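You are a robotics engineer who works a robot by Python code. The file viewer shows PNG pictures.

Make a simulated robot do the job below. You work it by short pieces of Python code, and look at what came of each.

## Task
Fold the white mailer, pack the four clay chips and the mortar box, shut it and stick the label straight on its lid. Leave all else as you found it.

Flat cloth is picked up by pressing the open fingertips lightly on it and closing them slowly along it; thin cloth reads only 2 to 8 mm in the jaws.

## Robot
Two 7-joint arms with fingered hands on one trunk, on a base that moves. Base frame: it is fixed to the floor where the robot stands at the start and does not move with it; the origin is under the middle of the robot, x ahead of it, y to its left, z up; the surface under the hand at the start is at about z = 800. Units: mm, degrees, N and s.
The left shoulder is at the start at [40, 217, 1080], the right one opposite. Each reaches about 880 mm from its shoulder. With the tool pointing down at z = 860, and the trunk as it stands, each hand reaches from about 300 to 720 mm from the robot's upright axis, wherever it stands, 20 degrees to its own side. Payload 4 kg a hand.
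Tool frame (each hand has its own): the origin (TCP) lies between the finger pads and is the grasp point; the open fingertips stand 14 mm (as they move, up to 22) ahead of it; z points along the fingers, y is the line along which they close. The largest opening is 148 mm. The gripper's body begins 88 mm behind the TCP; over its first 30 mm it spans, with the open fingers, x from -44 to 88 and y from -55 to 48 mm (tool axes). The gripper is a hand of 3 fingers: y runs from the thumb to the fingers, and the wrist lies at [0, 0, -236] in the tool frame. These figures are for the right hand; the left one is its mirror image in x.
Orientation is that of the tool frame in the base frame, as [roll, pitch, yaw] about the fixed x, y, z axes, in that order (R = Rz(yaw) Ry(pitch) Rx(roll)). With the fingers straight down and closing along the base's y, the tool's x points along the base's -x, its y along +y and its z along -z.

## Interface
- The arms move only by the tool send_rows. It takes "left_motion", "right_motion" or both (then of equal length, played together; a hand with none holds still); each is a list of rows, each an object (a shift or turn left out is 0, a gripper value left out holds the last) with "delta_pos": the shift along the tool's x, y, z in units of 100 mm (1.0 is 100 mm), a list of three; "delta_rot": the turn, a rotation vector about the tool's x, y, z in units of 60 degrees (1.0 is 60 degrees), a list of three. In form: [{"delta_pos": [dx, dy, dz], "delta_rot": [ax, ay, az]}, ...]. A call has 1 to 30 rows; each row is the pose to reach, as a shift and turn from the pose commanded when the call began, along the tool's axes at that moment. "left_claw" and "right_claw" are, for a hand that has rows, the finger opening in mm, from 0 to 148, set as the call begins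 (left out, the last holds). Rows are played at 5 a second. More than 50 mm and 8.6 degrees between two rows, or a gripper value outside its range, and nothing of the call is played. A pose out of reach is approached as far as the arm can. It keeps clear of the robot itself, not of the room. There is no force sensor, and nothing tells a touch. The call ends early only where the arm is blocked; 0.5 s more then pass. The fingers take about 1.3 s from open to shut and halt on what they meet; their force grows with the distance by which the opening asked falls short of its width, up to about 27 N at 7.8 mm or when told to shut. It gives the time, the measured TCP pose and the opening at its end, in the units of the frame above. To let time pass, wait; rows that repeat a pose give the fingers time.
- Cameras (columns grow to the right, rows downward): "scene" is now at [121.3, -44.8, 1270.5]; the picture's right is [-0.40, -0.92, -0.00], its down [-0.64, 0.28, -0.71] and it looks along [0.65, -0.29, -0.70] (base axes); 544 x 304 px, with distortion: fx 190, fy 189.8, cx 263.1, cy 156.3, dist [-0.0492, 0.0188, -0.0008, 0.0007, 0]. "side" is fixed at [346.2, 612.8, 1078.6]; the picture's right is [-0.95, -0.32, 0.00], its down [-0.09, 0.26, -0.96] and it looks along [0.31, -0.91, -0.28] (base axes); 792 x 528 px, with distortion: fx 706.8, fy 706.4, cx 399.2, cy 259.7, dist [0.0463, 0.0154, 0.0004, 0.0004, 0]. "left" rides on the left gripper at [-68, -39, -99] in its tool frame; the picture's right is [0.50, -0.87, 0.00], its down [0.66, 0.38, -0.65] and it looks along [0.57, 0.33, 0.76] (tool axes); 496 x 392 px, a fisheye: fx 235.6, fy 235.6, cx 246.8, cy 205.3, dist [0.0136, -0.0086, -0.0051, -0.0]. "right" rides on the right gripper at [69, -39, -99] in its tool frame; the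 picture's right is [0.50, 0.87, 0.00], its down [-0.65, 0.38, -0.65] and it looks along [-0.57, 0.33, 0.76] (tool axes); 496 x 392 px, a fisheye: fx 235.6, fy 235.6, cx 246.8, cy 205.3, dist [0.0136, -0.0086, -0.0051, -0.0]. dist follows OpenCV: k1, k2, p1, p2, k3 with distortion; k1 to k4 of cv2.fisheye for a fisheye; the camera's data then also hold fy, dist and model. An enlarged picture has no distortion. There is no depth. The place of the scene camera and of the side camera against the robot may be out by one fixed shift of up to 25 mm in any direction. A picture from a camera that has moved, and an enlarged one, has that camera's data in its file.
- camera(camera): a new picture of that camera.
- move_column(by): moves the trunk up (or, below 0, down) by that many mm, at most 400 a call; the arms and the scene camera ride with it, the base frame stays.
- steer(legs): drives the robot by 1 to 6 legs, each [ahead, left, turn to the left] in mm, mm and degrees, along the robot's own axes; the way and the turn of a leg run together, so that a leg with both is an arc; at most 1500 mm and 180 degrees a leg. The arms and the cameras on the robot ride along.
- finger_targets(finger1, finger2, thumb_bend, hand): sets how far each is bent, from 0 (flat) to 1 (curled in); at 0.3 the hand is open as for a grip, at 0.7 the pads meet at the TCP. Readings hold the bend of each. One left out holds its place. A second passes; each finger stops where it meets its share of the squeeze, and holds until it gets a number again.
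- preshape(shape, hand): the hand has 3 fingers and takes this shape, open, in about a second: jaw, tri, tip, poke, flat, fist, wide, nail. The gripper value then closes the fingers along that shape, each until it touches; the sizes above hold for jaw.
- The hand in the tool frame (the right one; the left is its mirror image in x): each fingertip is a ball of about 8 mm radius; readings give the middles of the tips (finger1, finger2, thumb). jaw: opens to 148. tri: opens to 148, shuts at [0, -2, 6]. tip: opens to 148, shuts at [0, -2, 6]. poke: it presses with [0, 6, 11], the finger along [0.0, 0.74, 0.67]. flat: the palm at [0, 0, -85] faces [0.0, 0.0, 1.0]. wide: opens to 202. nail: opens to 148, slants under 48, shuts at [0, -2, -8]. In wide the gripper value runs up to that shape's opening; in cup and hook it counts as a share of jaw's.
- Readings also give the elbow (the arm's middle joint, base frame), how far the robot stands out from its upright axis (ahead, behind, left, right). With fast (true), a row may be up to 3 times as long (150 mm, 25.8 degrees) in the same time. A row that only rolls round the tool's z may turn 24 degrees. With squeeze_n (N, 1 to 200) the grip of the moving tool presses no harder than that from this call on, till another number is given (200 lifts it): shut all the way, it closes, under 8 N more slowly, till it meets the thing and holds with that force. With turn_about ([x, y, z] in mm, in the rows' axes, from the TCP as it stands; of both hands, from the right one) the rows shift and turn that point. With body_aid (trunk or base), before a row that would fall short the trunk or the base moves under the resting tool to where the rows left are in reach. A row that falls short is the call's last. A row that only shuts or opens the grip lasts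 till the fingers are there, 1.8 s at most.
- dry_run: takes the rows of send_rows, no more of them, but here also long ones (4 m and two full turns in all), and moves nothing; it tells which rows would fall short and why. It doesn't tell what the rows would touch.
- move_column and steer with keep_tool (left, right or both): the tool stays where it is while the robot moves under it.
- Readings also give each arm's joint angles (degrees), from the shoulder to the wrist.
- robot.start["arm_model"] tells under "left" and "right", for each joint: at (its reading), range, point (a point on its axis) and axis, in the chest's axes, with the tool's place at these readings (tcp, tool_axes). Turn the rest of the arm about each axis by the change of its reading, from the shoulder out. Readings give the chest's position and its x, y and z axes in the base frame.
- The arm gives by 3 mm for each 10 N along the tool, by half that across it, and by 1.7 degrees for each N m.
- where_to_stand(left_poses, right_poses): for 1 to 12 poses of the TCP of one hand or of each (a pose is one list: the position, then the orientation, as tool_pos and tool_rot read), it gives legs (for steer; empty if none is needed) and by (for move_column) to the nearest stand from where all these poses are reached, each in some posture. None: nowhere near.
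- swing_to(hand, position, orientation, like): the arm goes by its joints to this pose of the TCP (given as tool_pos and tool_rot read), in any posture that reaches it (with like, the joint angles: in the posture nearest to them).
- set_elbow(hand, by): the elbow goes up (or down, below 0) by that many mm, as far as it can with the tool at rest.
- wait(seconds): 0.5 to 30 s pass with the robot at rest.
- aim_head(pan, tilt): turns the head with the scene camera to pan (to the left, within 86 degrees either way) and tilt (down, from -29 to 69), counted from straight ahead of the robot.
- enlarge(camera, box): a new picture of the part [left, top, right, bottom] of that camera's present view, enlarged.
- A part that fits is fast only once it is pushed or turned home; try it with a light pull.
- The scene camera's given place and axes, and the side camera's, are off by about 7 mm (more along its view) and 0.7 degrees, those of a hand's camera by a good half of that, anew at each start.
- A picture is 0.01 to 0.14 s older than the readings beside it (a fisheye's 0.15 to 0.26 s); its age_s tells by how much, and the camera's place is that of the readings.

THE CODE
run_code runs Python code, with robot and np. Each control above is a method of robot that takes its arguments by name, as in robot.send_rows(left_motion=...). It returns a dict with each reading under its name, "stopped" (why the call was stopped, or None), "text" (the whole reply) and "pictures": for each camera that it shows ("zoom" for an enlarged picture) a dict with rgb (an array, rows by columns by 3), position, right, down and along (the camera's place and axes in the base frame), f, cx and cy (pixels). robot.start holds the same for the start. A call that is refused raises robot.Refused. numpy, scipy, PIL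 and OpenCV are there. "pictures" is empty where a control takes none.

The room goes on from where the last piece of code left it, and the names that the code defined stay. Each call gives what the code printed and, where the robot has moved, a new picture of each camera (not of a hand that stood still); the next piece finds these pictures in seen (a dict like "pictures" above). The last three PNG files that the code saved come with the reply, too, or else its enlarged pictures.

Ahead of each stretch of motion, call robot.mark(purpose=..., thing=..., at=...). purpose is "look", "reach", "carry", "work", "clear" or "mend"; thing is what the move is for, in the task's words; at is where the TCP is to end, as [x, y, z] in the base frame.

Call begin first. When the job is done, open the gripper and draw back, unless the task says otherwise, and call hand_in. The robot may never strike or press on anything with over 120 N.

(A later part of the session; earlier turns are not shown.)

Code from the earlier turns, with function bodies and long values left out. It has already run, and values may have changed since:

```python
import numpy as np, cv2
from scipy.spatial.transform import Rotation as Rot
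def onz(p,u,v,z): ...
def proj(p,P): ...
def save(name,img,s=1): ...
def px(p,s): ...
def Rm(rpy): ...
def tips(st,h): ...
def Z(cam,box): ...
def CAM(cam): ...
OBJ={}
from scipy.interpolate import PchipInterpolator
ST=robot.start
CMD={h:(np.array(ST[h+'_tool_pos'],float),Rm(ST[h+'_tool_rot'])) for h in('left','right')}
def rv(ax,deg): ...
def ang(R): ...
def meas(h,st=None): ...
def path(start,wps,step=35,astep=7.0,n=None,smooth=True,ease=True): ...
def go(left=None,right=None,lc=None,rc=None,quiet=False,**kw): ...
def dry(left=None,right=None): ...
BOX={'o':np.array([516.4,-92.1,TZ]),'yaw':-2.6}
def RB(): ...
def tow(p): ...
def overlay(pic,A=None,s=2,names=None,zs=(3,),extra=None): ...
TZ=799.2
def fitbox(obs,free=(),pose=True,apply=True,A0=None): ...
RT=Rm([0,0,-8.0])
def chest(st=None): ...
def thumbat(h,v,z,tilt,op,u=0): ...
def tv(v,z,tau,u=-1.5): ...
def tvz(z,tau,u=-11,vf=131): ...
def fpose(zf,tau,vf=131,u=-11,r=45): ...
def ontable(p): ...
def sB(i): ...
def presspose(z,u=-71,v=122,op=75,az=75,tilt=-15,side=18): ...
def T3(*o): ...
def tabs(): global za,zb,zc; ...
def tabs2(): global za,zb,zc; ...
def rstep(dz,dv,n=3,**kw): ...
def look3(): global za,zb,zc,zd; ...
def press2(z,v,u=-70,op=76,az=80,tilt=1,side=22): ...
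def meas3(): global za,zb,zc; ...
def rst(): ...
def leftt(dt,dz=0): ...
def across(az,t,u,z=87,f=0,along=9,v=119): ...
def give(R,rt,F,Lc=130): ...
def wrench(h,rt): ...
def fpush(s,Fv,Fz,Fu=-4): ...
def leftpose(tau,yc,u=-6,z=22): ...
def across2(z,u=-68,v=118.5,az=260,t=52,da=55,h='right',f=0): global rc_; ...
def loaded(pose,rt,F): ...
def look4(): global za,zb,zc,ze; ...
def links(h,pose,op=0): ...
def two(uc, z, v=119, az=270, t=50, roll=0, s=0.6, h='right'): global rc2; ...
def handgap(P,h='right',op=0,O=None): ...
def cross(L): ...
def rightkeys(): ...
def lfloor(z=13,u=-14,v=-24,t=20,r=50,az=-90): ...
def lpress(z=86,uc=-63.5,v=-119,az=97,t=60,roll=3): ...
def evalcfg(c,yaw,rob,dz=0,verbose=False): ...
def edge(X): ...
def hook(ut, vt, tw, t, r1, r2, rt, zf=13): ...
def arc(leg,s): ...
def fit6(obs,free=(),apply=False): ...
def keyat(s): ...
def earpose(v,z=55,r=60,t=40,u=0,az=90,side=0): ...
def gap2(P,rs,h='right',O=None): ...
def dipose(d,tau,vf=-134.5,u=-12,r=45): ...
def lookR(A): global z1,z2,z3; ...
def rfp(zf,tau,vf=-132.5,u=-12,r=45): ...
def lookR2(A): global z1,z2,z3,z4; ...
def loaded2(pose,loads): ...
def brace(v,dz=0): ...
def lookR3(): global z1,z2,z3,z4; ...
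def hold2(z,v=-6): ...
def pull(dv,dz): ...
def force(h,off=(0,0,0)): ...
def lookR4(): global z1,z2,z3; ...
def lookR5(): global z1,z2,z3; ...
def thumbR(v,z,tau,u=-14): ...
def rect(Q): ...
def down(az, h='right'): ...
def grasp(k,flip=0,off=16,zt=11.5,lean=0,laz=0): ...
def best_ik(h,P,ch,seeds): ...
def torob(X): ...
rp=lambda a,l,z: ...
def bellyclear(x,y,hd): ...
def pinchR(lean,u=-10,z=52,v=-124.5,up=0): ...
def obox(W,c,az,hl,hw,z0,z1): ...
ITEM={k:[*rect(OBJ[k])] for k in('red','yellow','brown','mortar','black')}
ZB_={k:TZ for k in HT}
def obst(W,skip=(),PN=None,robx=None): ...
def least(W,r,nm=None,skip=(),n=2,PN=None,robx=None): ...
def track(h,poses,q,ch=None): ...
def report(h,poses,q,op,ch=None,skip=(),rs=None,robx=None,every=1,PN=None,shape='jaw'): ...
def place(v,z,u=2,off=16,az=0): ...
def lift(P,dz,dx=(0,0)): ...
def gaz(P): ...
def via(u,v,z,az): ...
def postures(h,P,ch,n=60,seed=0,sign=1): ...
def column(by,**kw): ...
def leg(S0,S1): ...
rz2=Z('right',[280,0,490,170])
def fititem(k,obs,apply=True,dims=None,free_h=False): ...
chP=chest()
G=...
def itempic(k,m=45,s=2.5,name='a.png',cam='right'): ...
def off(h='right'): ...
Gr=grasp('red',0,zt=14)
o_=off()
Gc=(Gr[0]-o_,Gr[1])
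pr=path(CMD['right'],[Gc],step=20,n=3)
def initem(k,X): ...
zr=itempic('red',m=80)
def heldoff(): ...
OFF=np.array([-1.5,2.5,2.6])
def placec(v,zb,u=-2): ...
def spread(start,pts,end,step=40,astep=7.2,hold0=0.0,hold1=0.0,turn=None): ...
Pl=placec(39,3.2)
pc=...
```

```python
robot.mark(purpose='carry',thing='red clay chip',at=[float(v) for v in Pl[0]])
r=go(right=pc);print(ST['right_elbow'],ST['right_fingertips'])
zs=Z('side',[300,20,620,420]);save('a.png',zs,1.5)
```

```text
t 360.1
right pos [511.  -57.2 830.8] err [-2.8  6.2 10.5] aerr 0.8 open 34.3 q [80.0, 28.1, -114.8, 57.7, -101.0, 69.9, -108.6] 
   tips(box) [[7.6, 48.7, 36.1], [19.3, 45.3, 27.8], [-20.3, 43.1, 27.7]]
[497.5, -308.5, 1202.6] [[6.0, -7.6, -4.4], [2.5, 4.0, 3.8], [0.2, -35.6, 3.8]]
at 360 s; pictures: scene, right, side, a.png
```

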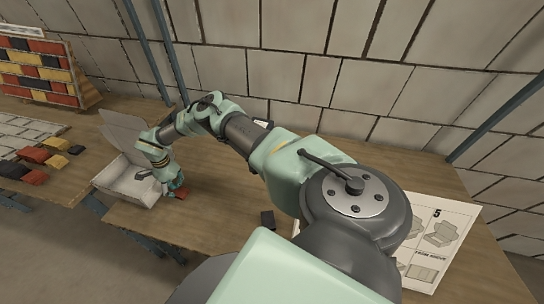

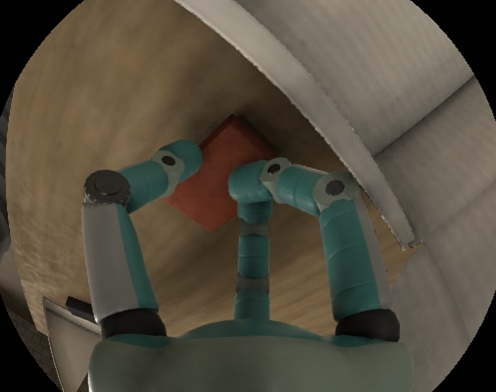

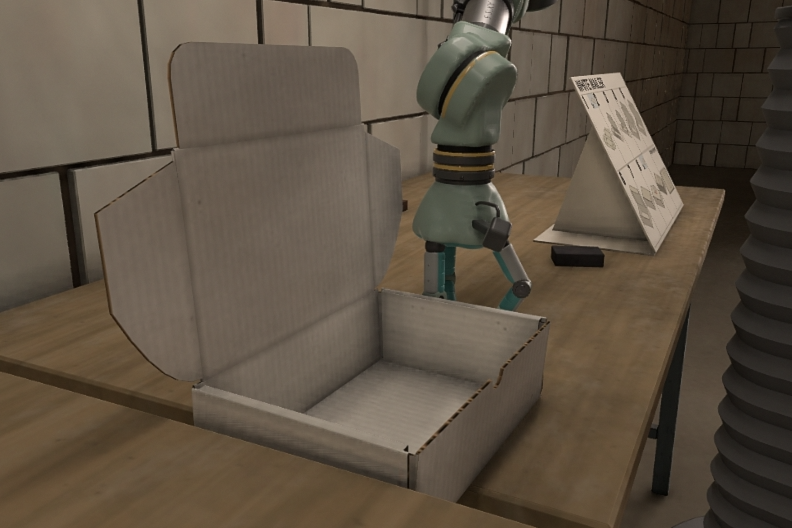

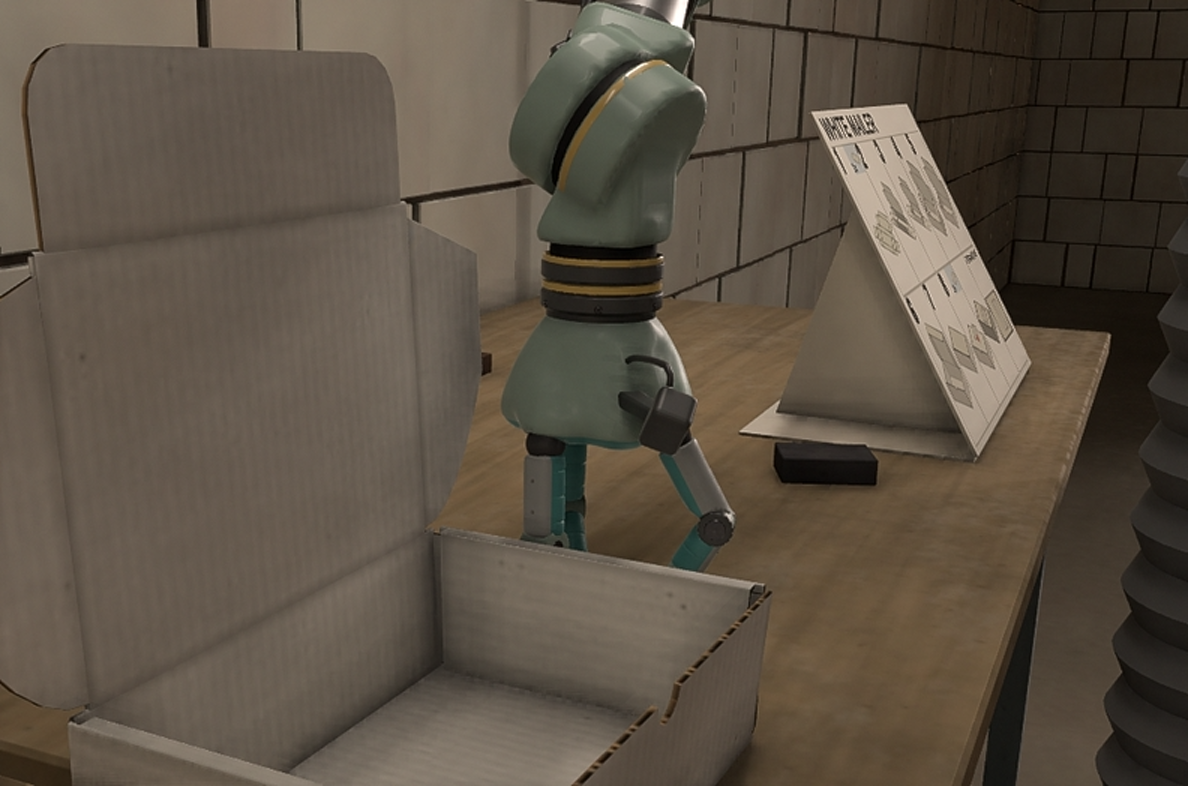

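```python
zs=Z('side',[80,20,580,520]);save('a.png',zs,2)
zc_=Z('scene',[70,95,210,225]);save('b.png',zc_,3)
zr=Z('right',[140,80,330,260]);save('c.png',zr,2.5)
```

```text
at 360 s; pictures: a.png, b.png, c.png
```

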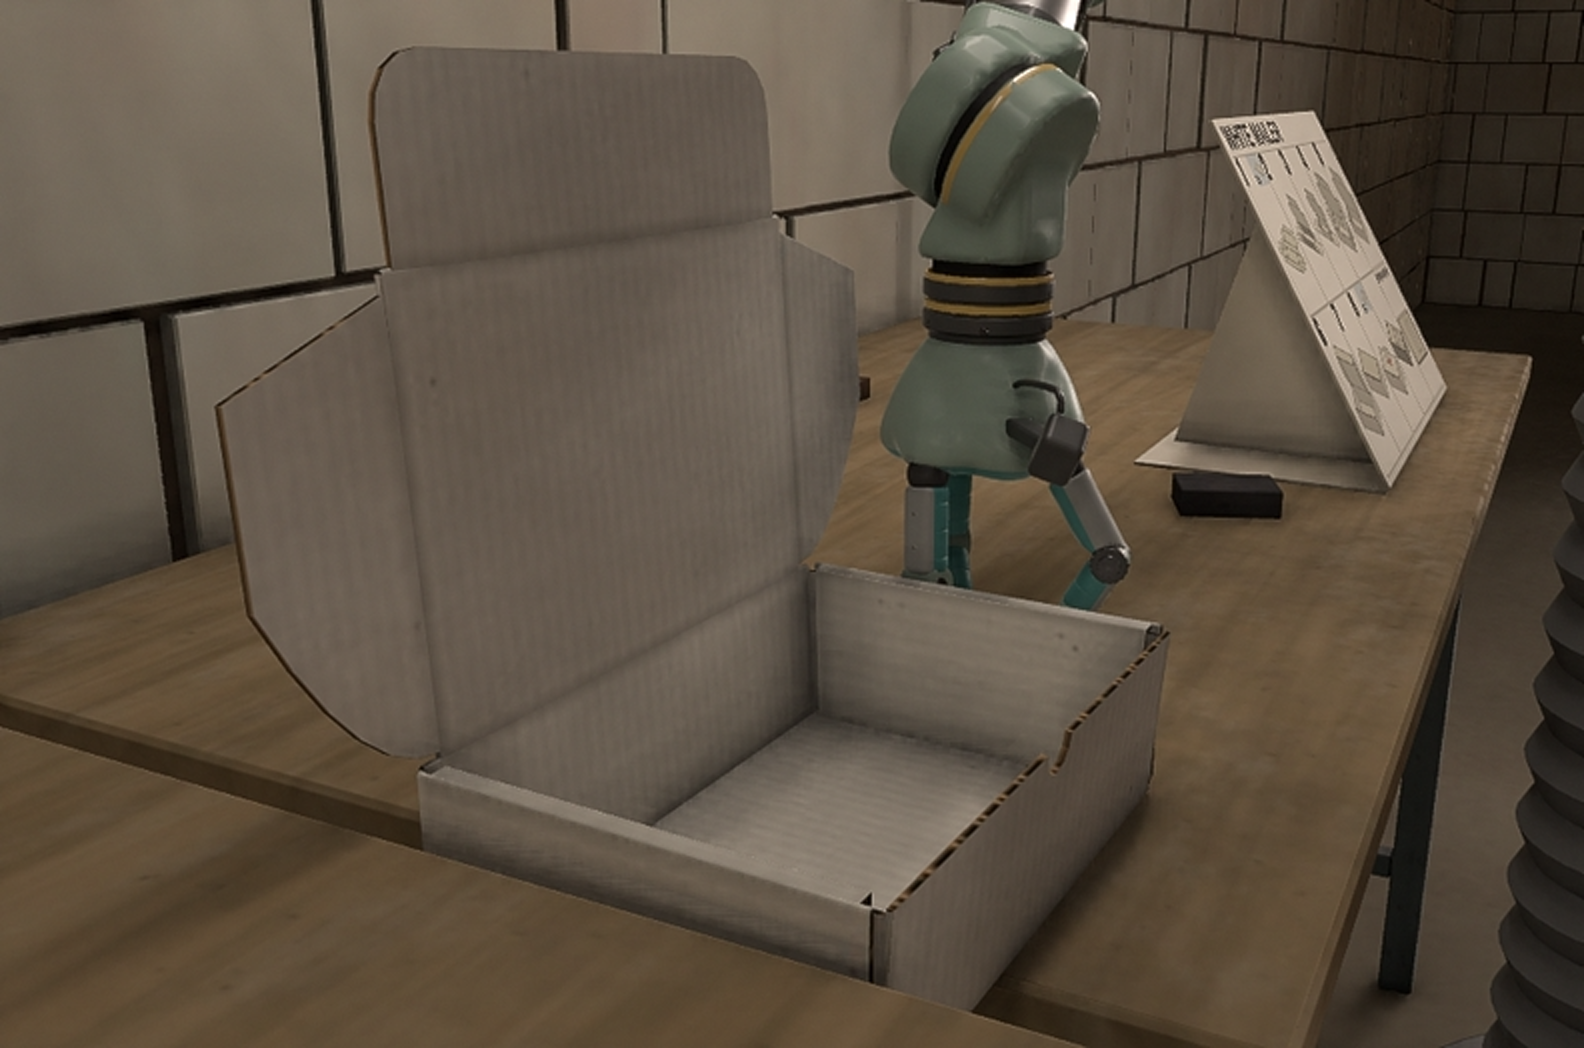

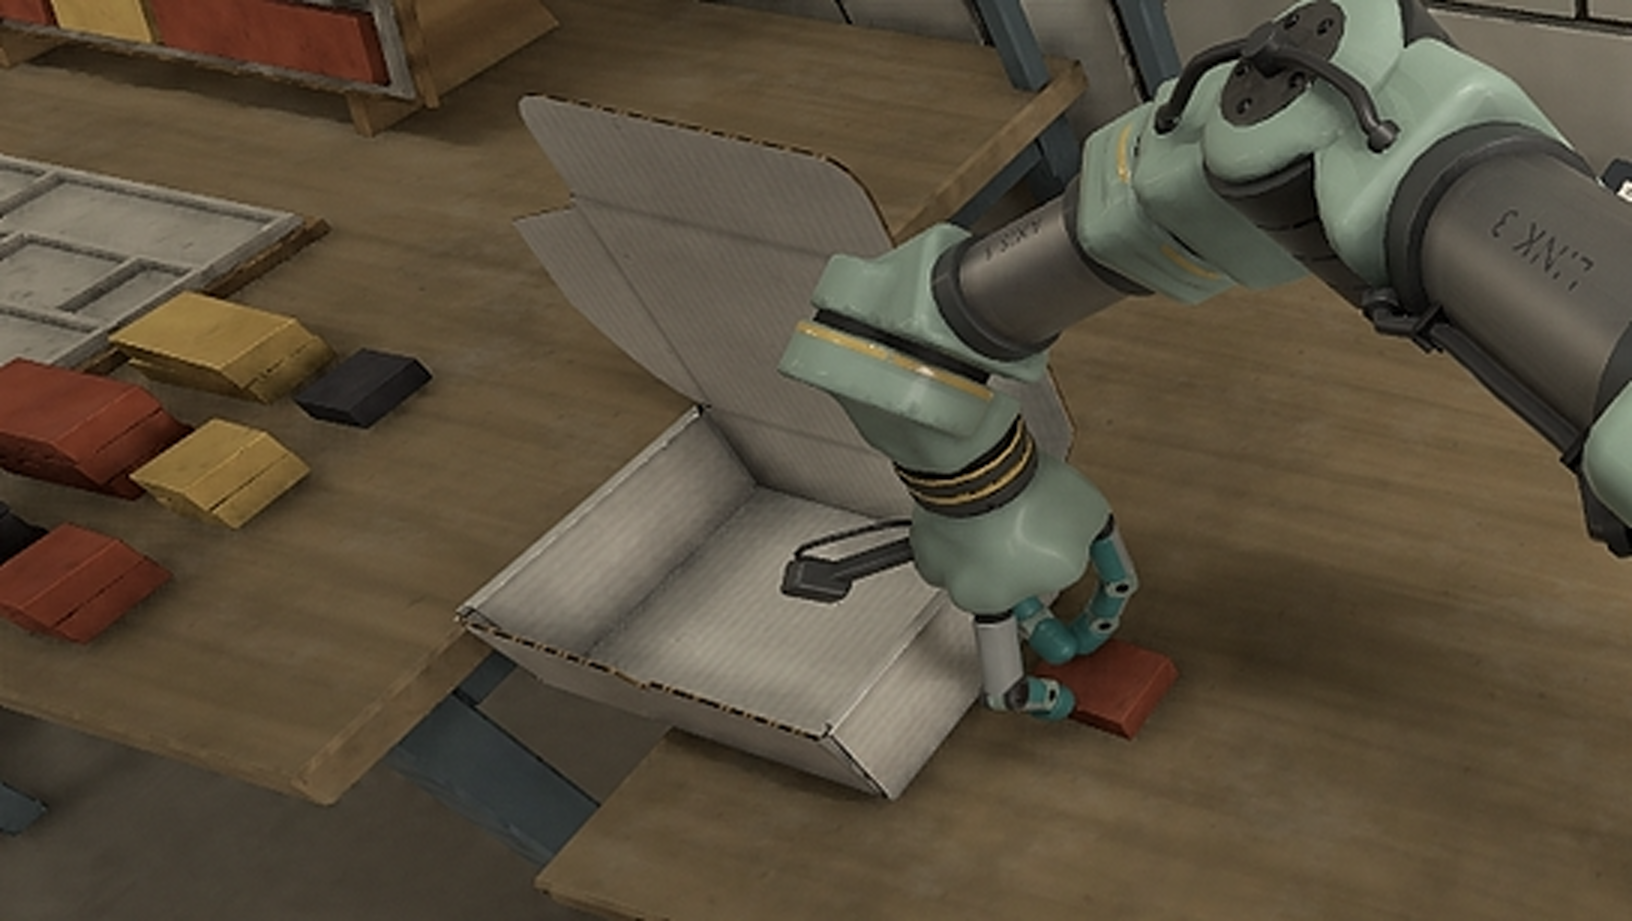

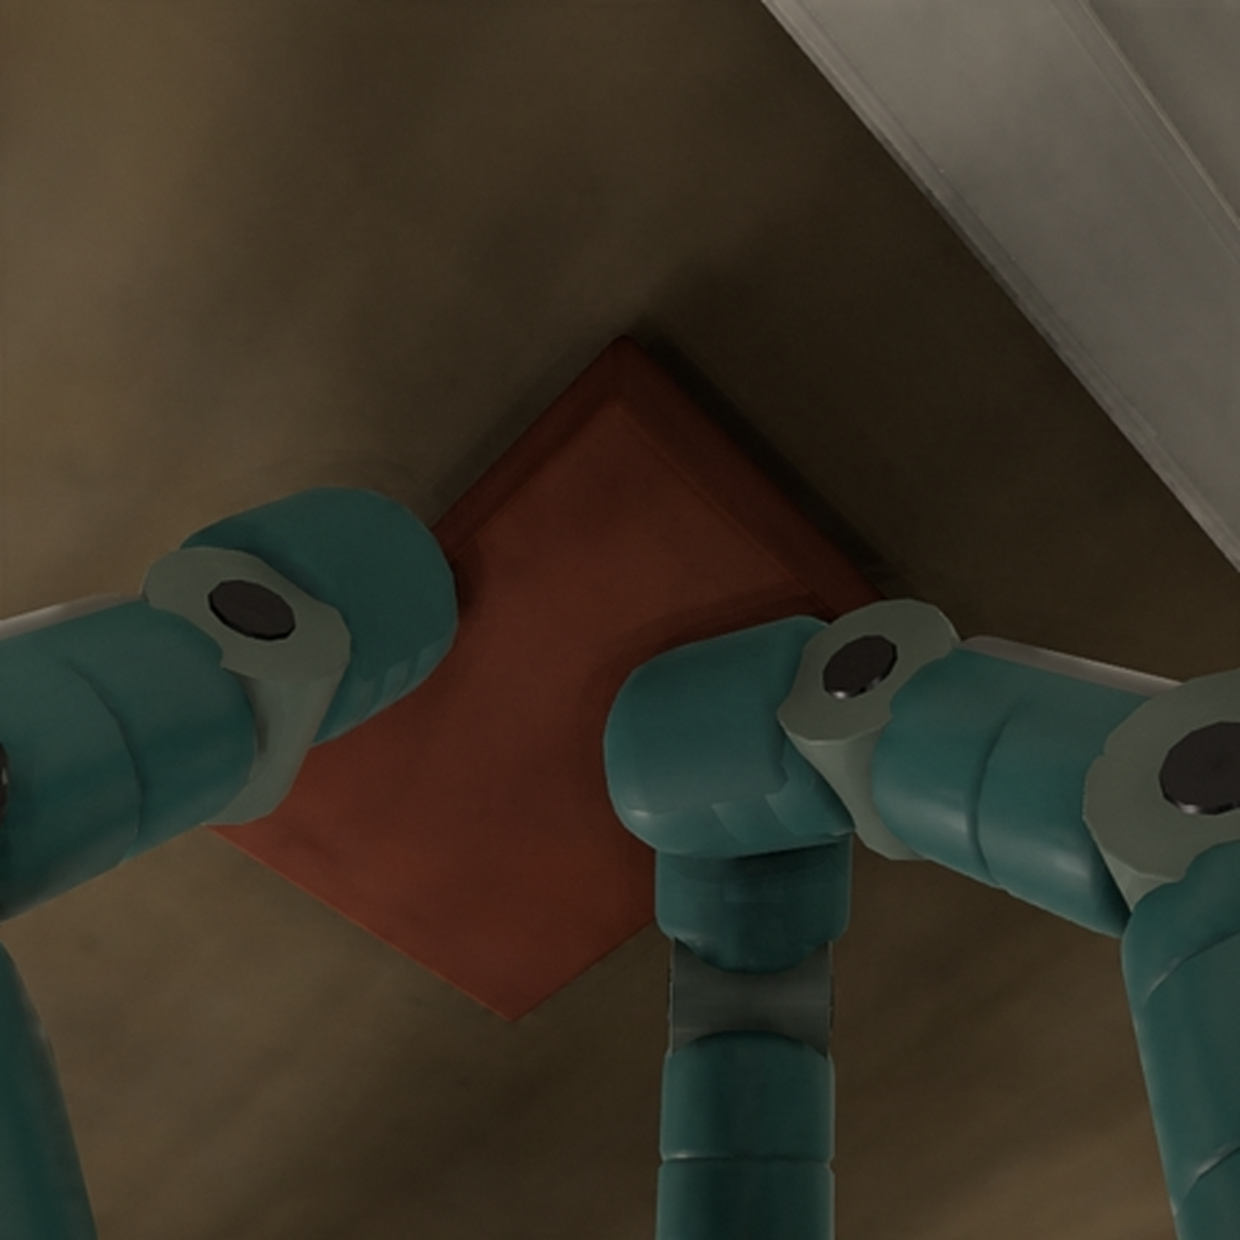

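```python
Bprev=dict(BOX);BOX.update(o=np.array([530.,125.,TZ]),yaw=-12.)
obs=[(zs,2,(420,770),'oL',(82,197),0),(zs,2,(872,910),'oL',(-82,197),0),(zs,2,(815,565),'oR',(82,-197),0),(zs,2,(1160,624),'oR',(-82,-197),0),(zs,2,(381,270),'lid',(309.5,114),3),(zs,2,(778,217),'lid',(309.5,-114),3),(zs,2,(222,407),'dL',(281,177),3),(zs,2,(1150,790),'F',(-81,-122),0)]
A=fitbox(obs,free=('tilt','lid'),apply=False);A=fitbox(obs,free=('lid',));eu,ev,ez=RB().T
for p in([-81,125],[81,125],[0,0],[25,0],[-81,-125],[81,-125]):
    X=tow([*p,0]);print(p,X.round(),'beyond left end',(((X-[351.6,181.5,0])@RT)[1]).round())
ITEM['red']=[np.array([497,-75,818.]),70.,69.5,47.1]
pts=[(619,400),(513,1020)]
for p in pts: print(onz(zr,*px(p,2.5),TZ+19.5).round(1))
print(onz(zr,*px((623,336),2.5),TZ).round(1),onz(zr,*px((210,825),2.5),TZ+19.5).round(1),onz(zr,*px((450,552),2.5),TZ+19.5).round(1),onz(zr,*px((830,612),2.5),TZ+19.5).round(1))
print(tips(ST,'right').round(1))
pr_=CAM('right');save('a.png',overlay(pr_,s=2.5,names=['oR','iR','B','lid','dR'],zs=(0,)))
save('b.png',overlay(zs,s=2,names=['oR','oL','F','lid','dL','dR','tuck'],zs=(0,)))
```

```text
fit [521.2 122.6] yaw -10.57 {'tilt': np.float64(-0.1), 'lid': np.float64(0.6)} res mm [1.5 1.1 2.1 0.6 4.5 3.2 2.1 1.4]
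fit [521.3 122.4] yaw -10.57 {'lid': np.float64(0.5)} res mm [1.4 1.2 2.  0.9 4.4 3.4 1.9 1.4]
[-81, 125] [465. 260. 799.] beyond left end 94.0
[81, 125] [624. 230. 799.] beyond left end 86.0
[0, 0] [521. 122. 799.] beyond left end -35.0
[25, 0] [546. 118. 799.] beyond left end -36.0
[-81, -125] [419.  14. 799.] beyond left end -156.0
[81, -125] [578. -15. 799.] beyond left end -163.0
[485.3 -35.3 818.7]
[ 517.  -113.6  818.7]
[485.3 -36.1 799.2] [ 472.  -104.   818.7] [479.4 -57.5 818.7] [514.8 -41.9 818.7]
[[503.  -51.8 835.3]
 [514.8 -54.4 827. ]
 [475.5 -59.6 826.9]]
at 360 s; pictures: a.png, b.png
```

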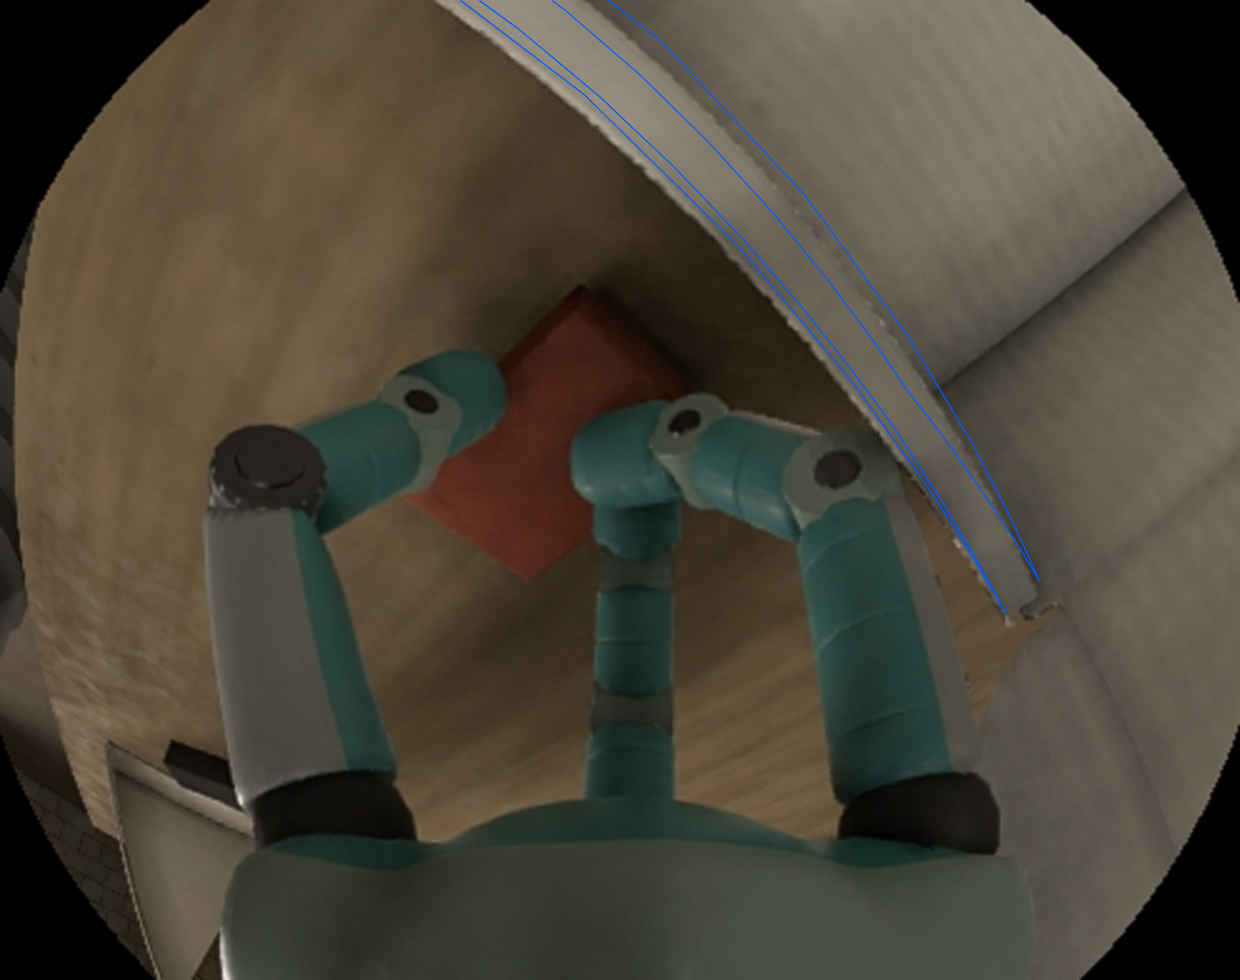

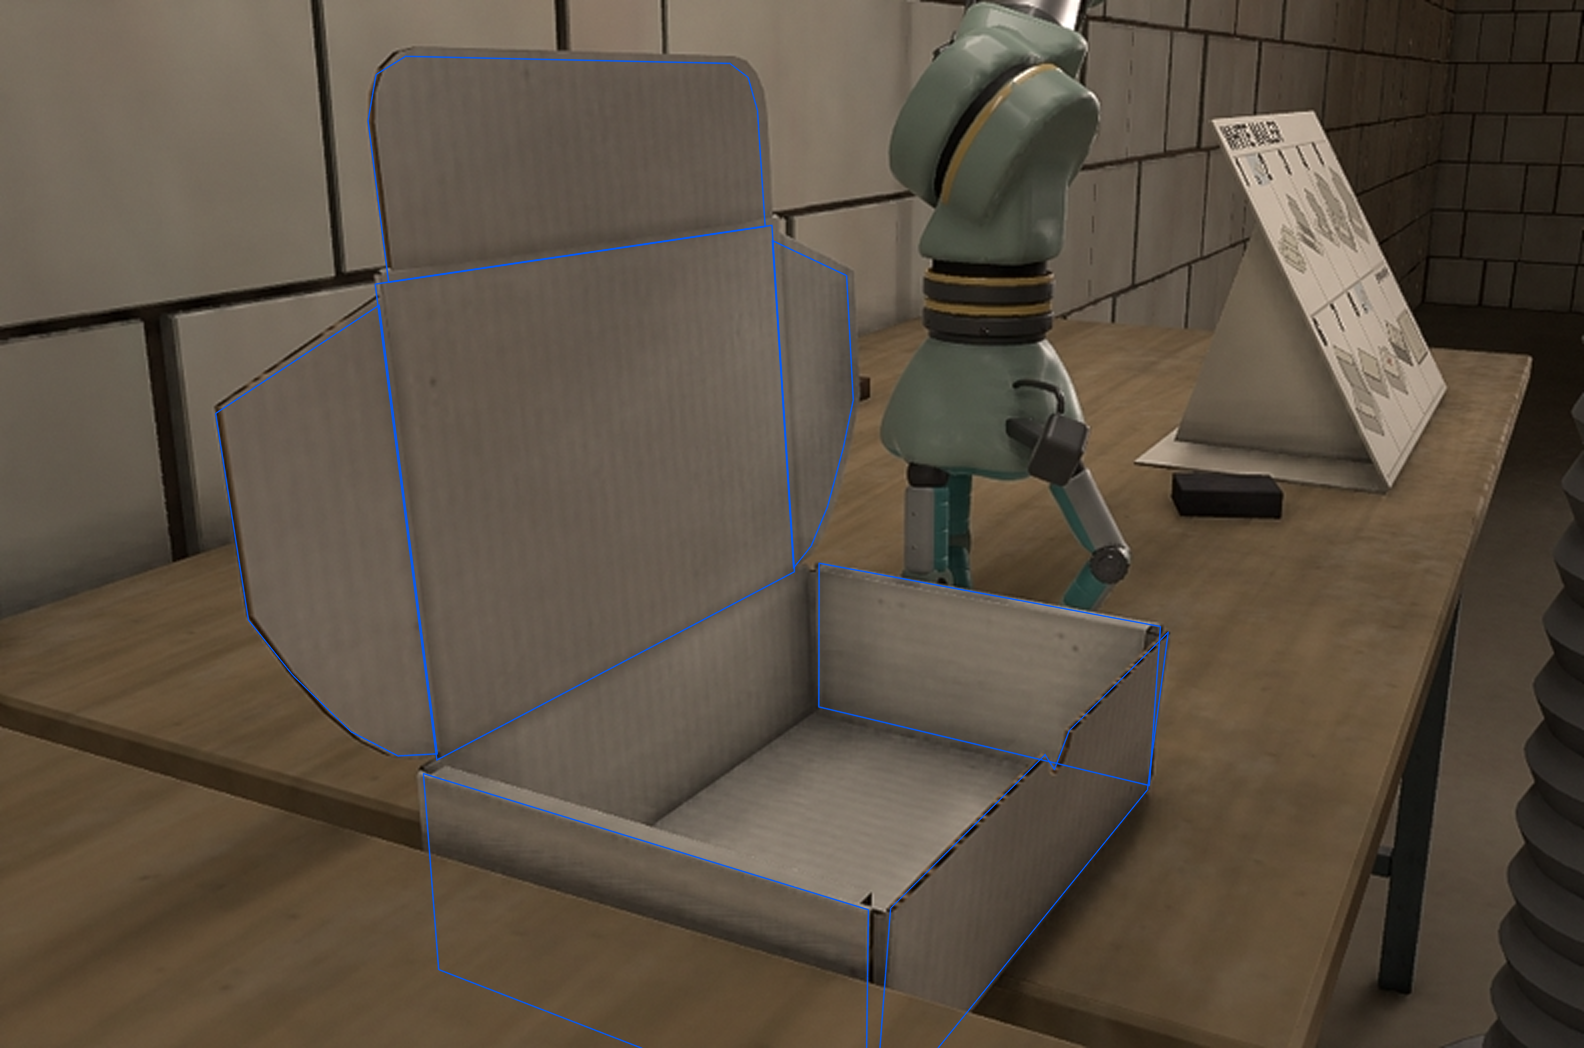

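```python
ITEM['red']=[np.array([501,-75,818.5]),78.,69.5,47.1]
P0=CMD['right'];Pd=(np.array([522,-332,P0[0][2]+3.5]),rv([0,0,1],-50)@P0[1])
dr=path((P0[0]+[0,0,3.5],P0[1]),[Pd],n=12)
robot.mark(purpose='mend',thing='red clay chip (out of the way of the mailer)',at=[float(v) for v in Pd[0]])
r=go(right=dr[:3]);print(ST['right_fingertips'])
pr_=CAM('right');save('a.png',pr_,2)
```

```text
t 361.3
right pos [ 511.7 -108.1  831.3] err [-3.7  7.5  7.5] aerr 0.7 open 25.7 q [81.5, 37.0, -116.1, 73.5, -106.4, 67.3, -90.2] 
   tips(box) [[22.9, -226.3, 36.3], [35.3, -219.5, 29.9], [3.2, -231.8, 29.0]]
[[3.1, -9.8, -4.2], [8.6, 3.2, 2.3], [-0.6, -29.9, 3.1]]
at 361 s; pictures: scene, right, side, a.png
```

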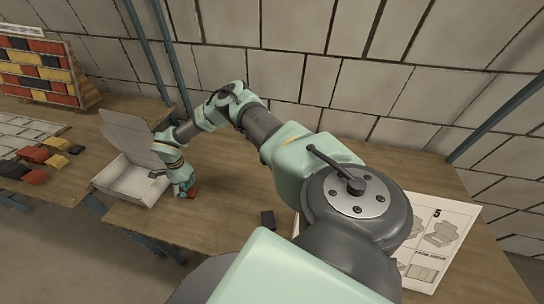

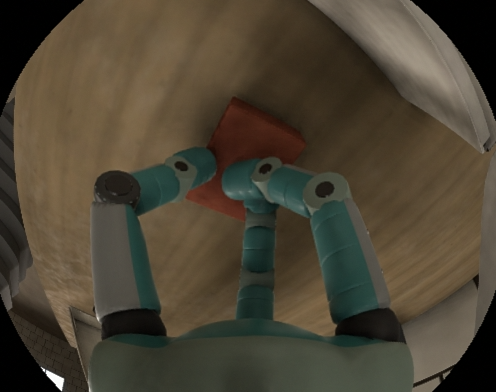

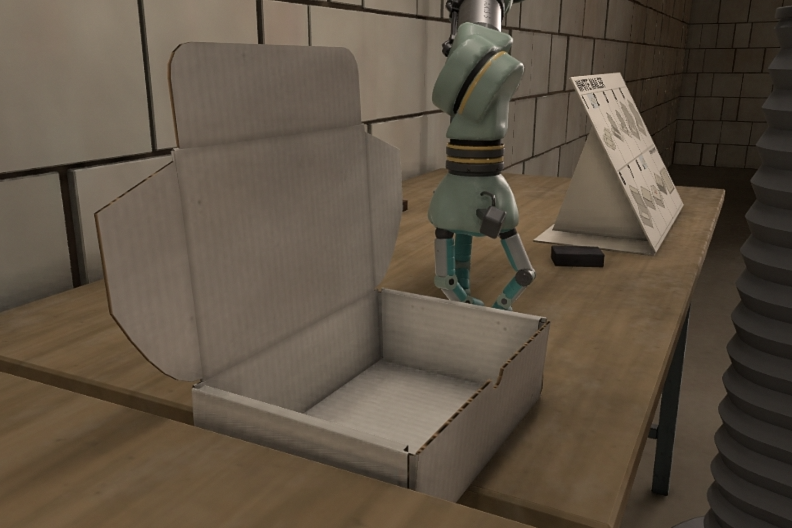

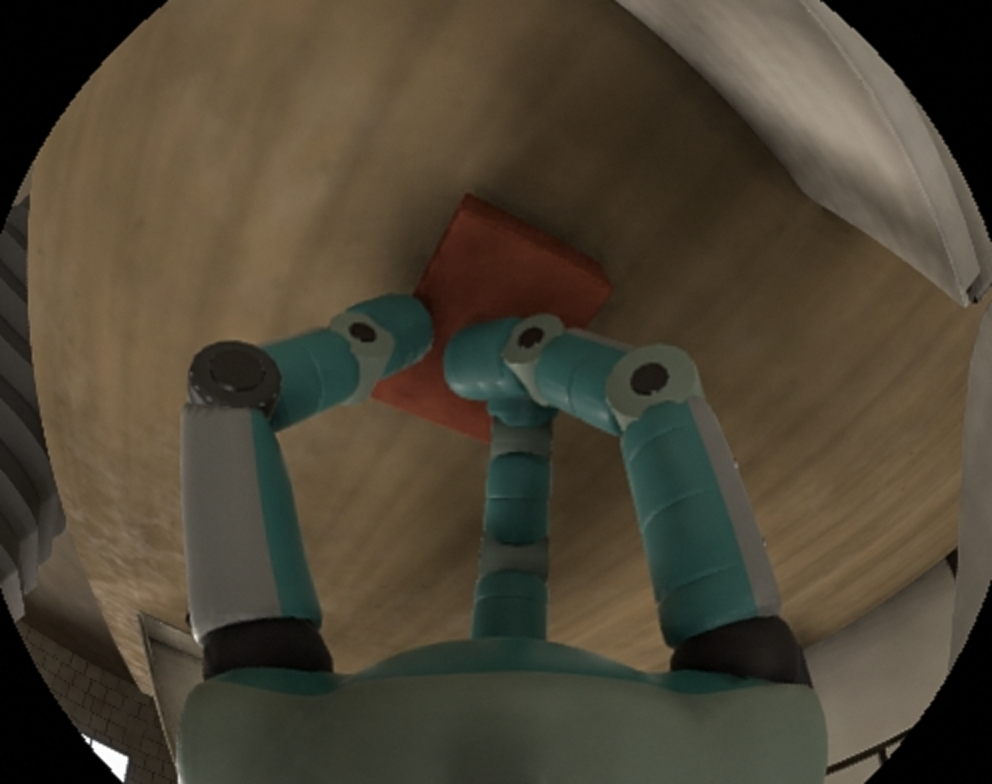

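```python
zr=Z('right',[160,80,330,240]);save('a.png',zr,2)
for p in [(466,208),(612,290),(372,397)]: print(onz(pr_,*px(p,2),TZ+19.5).round(1))
print(tips(ST,'right').round(1))
```

```text
[485.6 -70.4 818.7]
[531.3 -74.3 818.7]
[ 481.2 -139.2  818.7]
[[ 502.2 -104.2  835.5]
 [ 515.6  -99.8  829.1]
 [ 481.9 -106.   828.2]]
at 361 s; pictures: a.png
```

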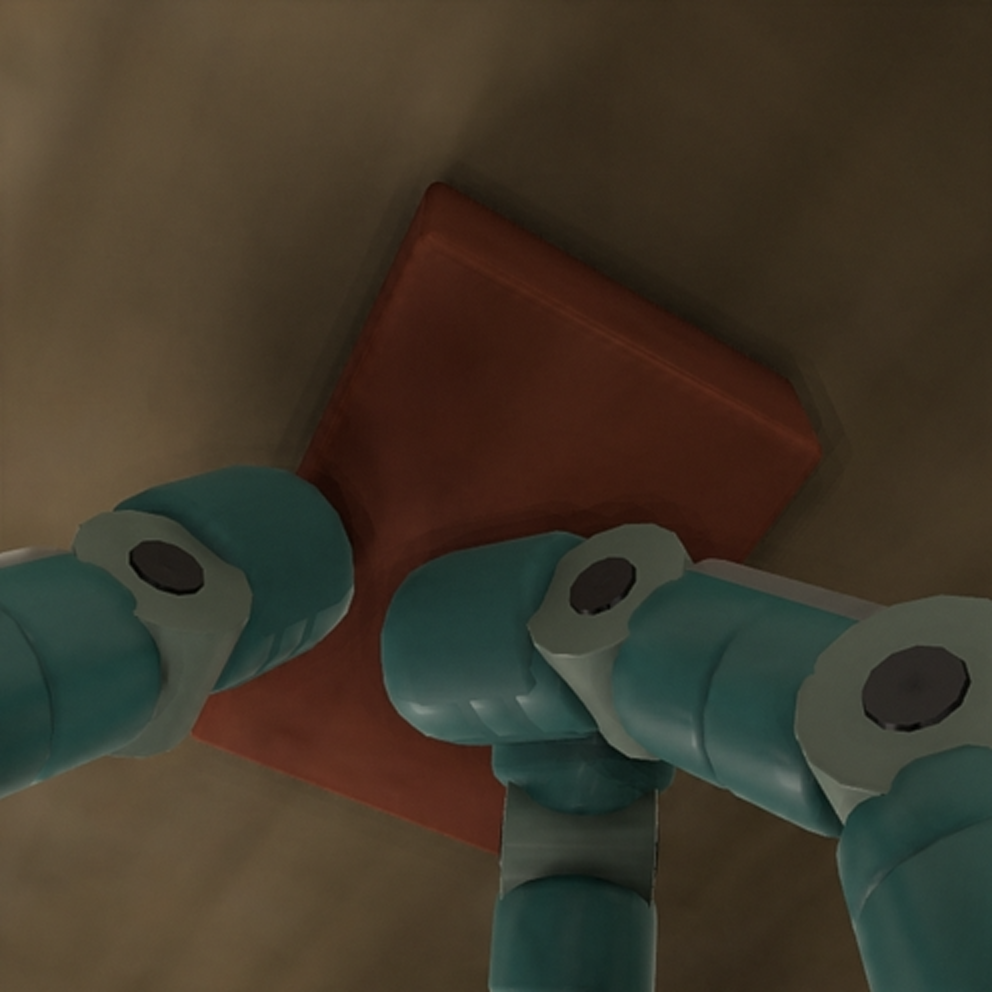

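```python
ITEM['red']=[np.array([506,-107,818.5]),86.,69.5,47.1]
fititem('red',[(zr,2,p,1) for p in [(422,240),(822,450),(190,737)]]+[(zr,2,p,0) for p in [(435,180),(790,378)]],free_h=True)
OFF=np.array([-2.3,4.0,2.4])
Gr=grasp('red',1,zt=13.5,off=17);print(gaz(Gr));Gc=(Gr[0]-OFF,Gr[1])
pr=[lift(CMD['right'],18)]+path(lift(CMD['right'],18),[lift(Gc,30),Gc],n=6)
report('right',[(p[0]+OFF,p[1]) for p in pr],ST['right_joint angles'],96,chest(),('table','red'));
```

```text
red [0, 1, 3, 4, 5] centre [ 506.5 -107.1] shift [ 0.5 -0.1] az 86.7 (86.0) dims [68.7 46.7  0.5] res 0.6
-3.256566804684681
0 [ 513 -112  844] [  83   37 -116   73 -106   69  -92] e0 elb z 1222 | dR:f0_1=22 oR:f0_1=37 | arm dR=56
1 [ 519 -110  847] [  83   37 -116   72 -105   69  -94] e0 elb z 1223 | dR:f0_1=16 oR:f0_1=34 | arm dR=54
2 [ 524 -108  849] [  83   37 -116   71 -104   70  -97] e0 elb z 1223 | dR:f0_1=11 oR:f0_1=31 | arm dR=52
3 [ 524 -108  846] [  83   37 -116   70 -104   69  -97] e0 elb z 1221 | dR:f0_1=12 oR:f0_1=31 | arm dR=50
4 [ 524 -108  838] [  82   36 -116   69 -104   69  -97] e0 elb z 1216 | dR:f0_1=15 oR:f0_1=30 | arm dR=44
5 [ 524 -108  828] [  80   36 -116   68 -104   68  -97] e0 elb z 1209 | dR:f0_1=20 oR:f0_1=28 | arm dR=37
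6 [ 524 -108  819] [  79   35 -116   67 -104   67  -98] e0 elb z 1202 | dR:f0_0=24 oR:f0_1=28 | arm dR=32
at 361 s; pictures: none, as the robot has not moved
```

```python
robot.mark(purpose='mend',thing='red clay chip (grip it anew)',at=[float(v) for v in Gr[0]])
r=go(right=pr,rc=96);print(initem('red',tips(ST,'right')))
r=go(right=[Gc],rc=44,squeeze_n=12)
print(initem('red',tips(ST,'right')),ST['right_fingertips'],ST['right_bend'])
zr=itempic('red',m=80)
```

```text
t 364.0
right pos [ 523.2 -110.6  817.9] err [-2.6  1.4  1.6] aerr 0.1 open 95.3 q [80.0, 36.3, -116.0, 69.7, -104.9, 66.9, -95.3] 
   tips(box) [[66.1, -177.0, 13.1], [79.4, -274.1, 12.7], [-11.3, -235.5, 13.0]]
[[ 46.  -44.7  13.1]
 [-52.  -45.5  12.7]
 [ -2.1  39.6  13. ]]
t 365.7
right pos [ 523.4 -110.7  817.6] err [-2.4  1.3  1.3] aerr 0.1 open 58.0 q [80.0, 36.3, -116.0, 69.6, -104.9, 66.9, -95.3] 
   tips(box) [[57.7, -205.5, 16.1], [63.2, -248.4, 13.8], [2.6, -234.0, 12.5]]
[[ 18.8 -32.8  16.1]
 [-24.5 -32.7  13.8]
 [ -2.4  25.6  12.5]] [[21.5, 15.7, 2.3], [-21.8, 15.7, 4.6], [0.2, -42.6, 6.0]] [0.61, 0.61, 0.51]
at 366 s; pictures: scene, right, side, a.png
```

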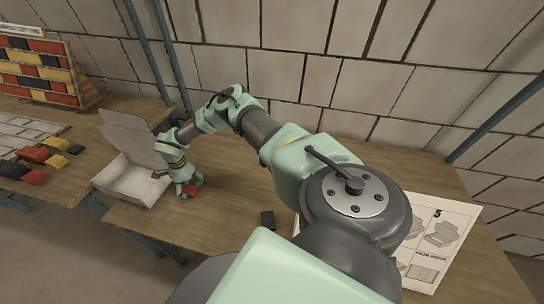

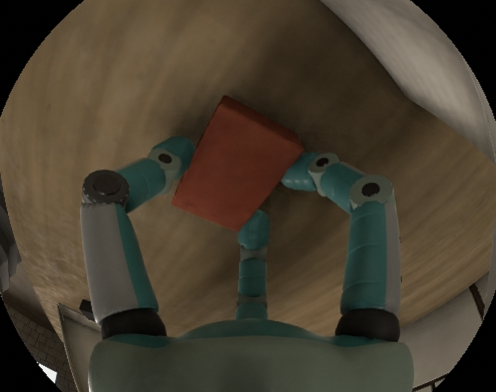

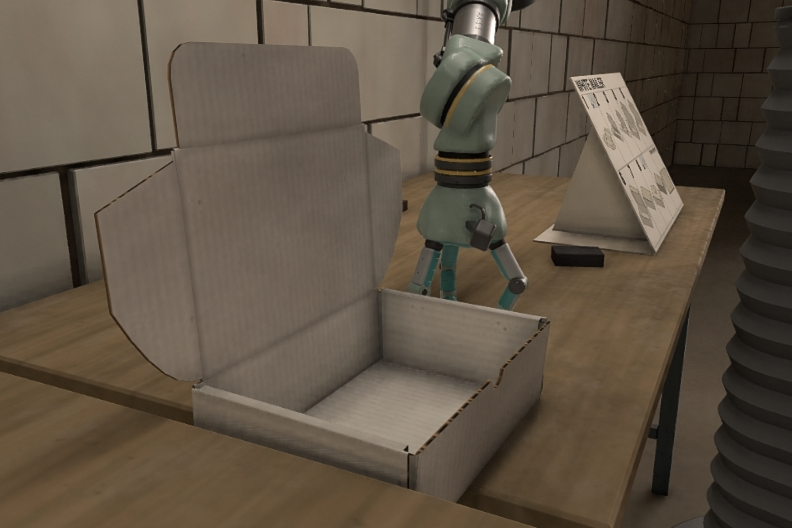

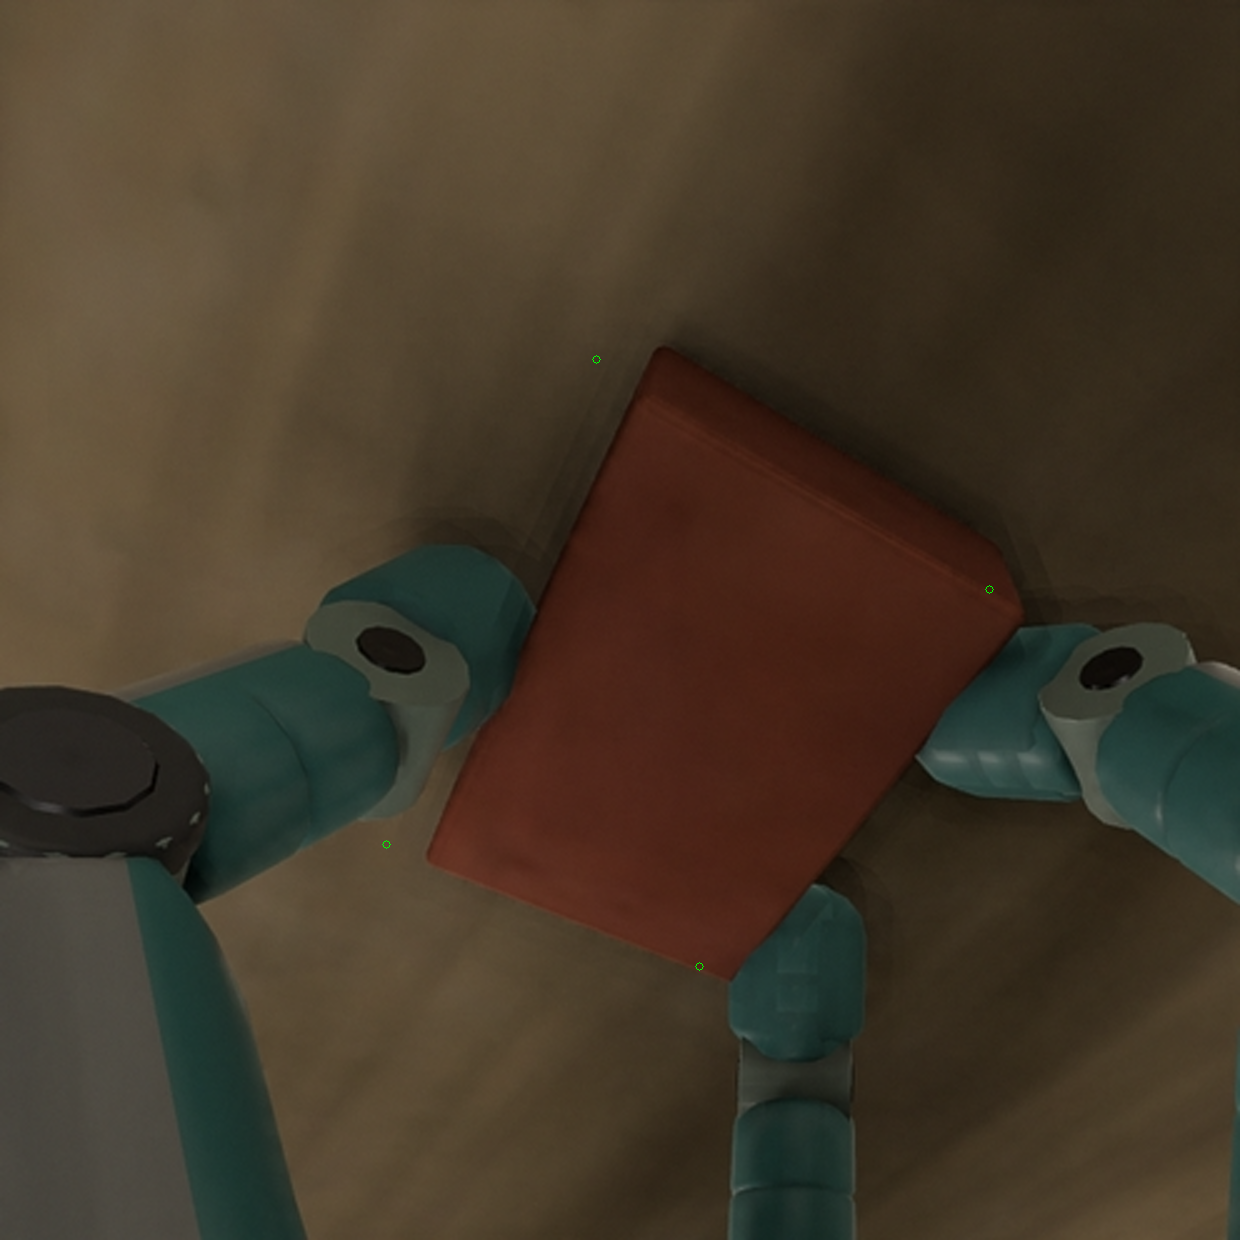

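```python
P0=CMD['right'];Pk=(np.array([518,-338,P0[0][2]]),down(2))
pc=path(P0,[lift(P0,16,(-3,-14)),lift(Pk,20,(0,40)),lift(Pk,9)],step=34)
robot.mark(purpose='mend',thing='red clay chip (set aside, out of the way of the mailer)',at=[float(v) for v in Pk[0]])
r=go(right=pc);print(ST['right_fingertips'],ST['right_bend'])
zs=Z('side',[420,170,620,330]);save('a.png',zs,1.5)
zr=Z('right',[140,70,330,260]);save('b.png',zr,2)
```

```text
t 368.3
right pos [ 515.7 -334.5  828.2] err [-2.3  3.5  2.9] aerr 0.3 open 57.6 q [83.8, 68.8, -125.0, 114.3, -129.7, 64.0, -80.5] 
   tips(box) [[88.5, -425.7, 25.0], [97.7, -468.0, 25.2], [35.5, -460.1, 22.5]]
[[21.7, 15.3, 4.1], [-21.6, 14.9, 3.9], [-0.2, -44.1, 6.3]] [0.61, 0.6, 0.51]
at 368 s; pictures: scene, right, side, a.png, b.png
```

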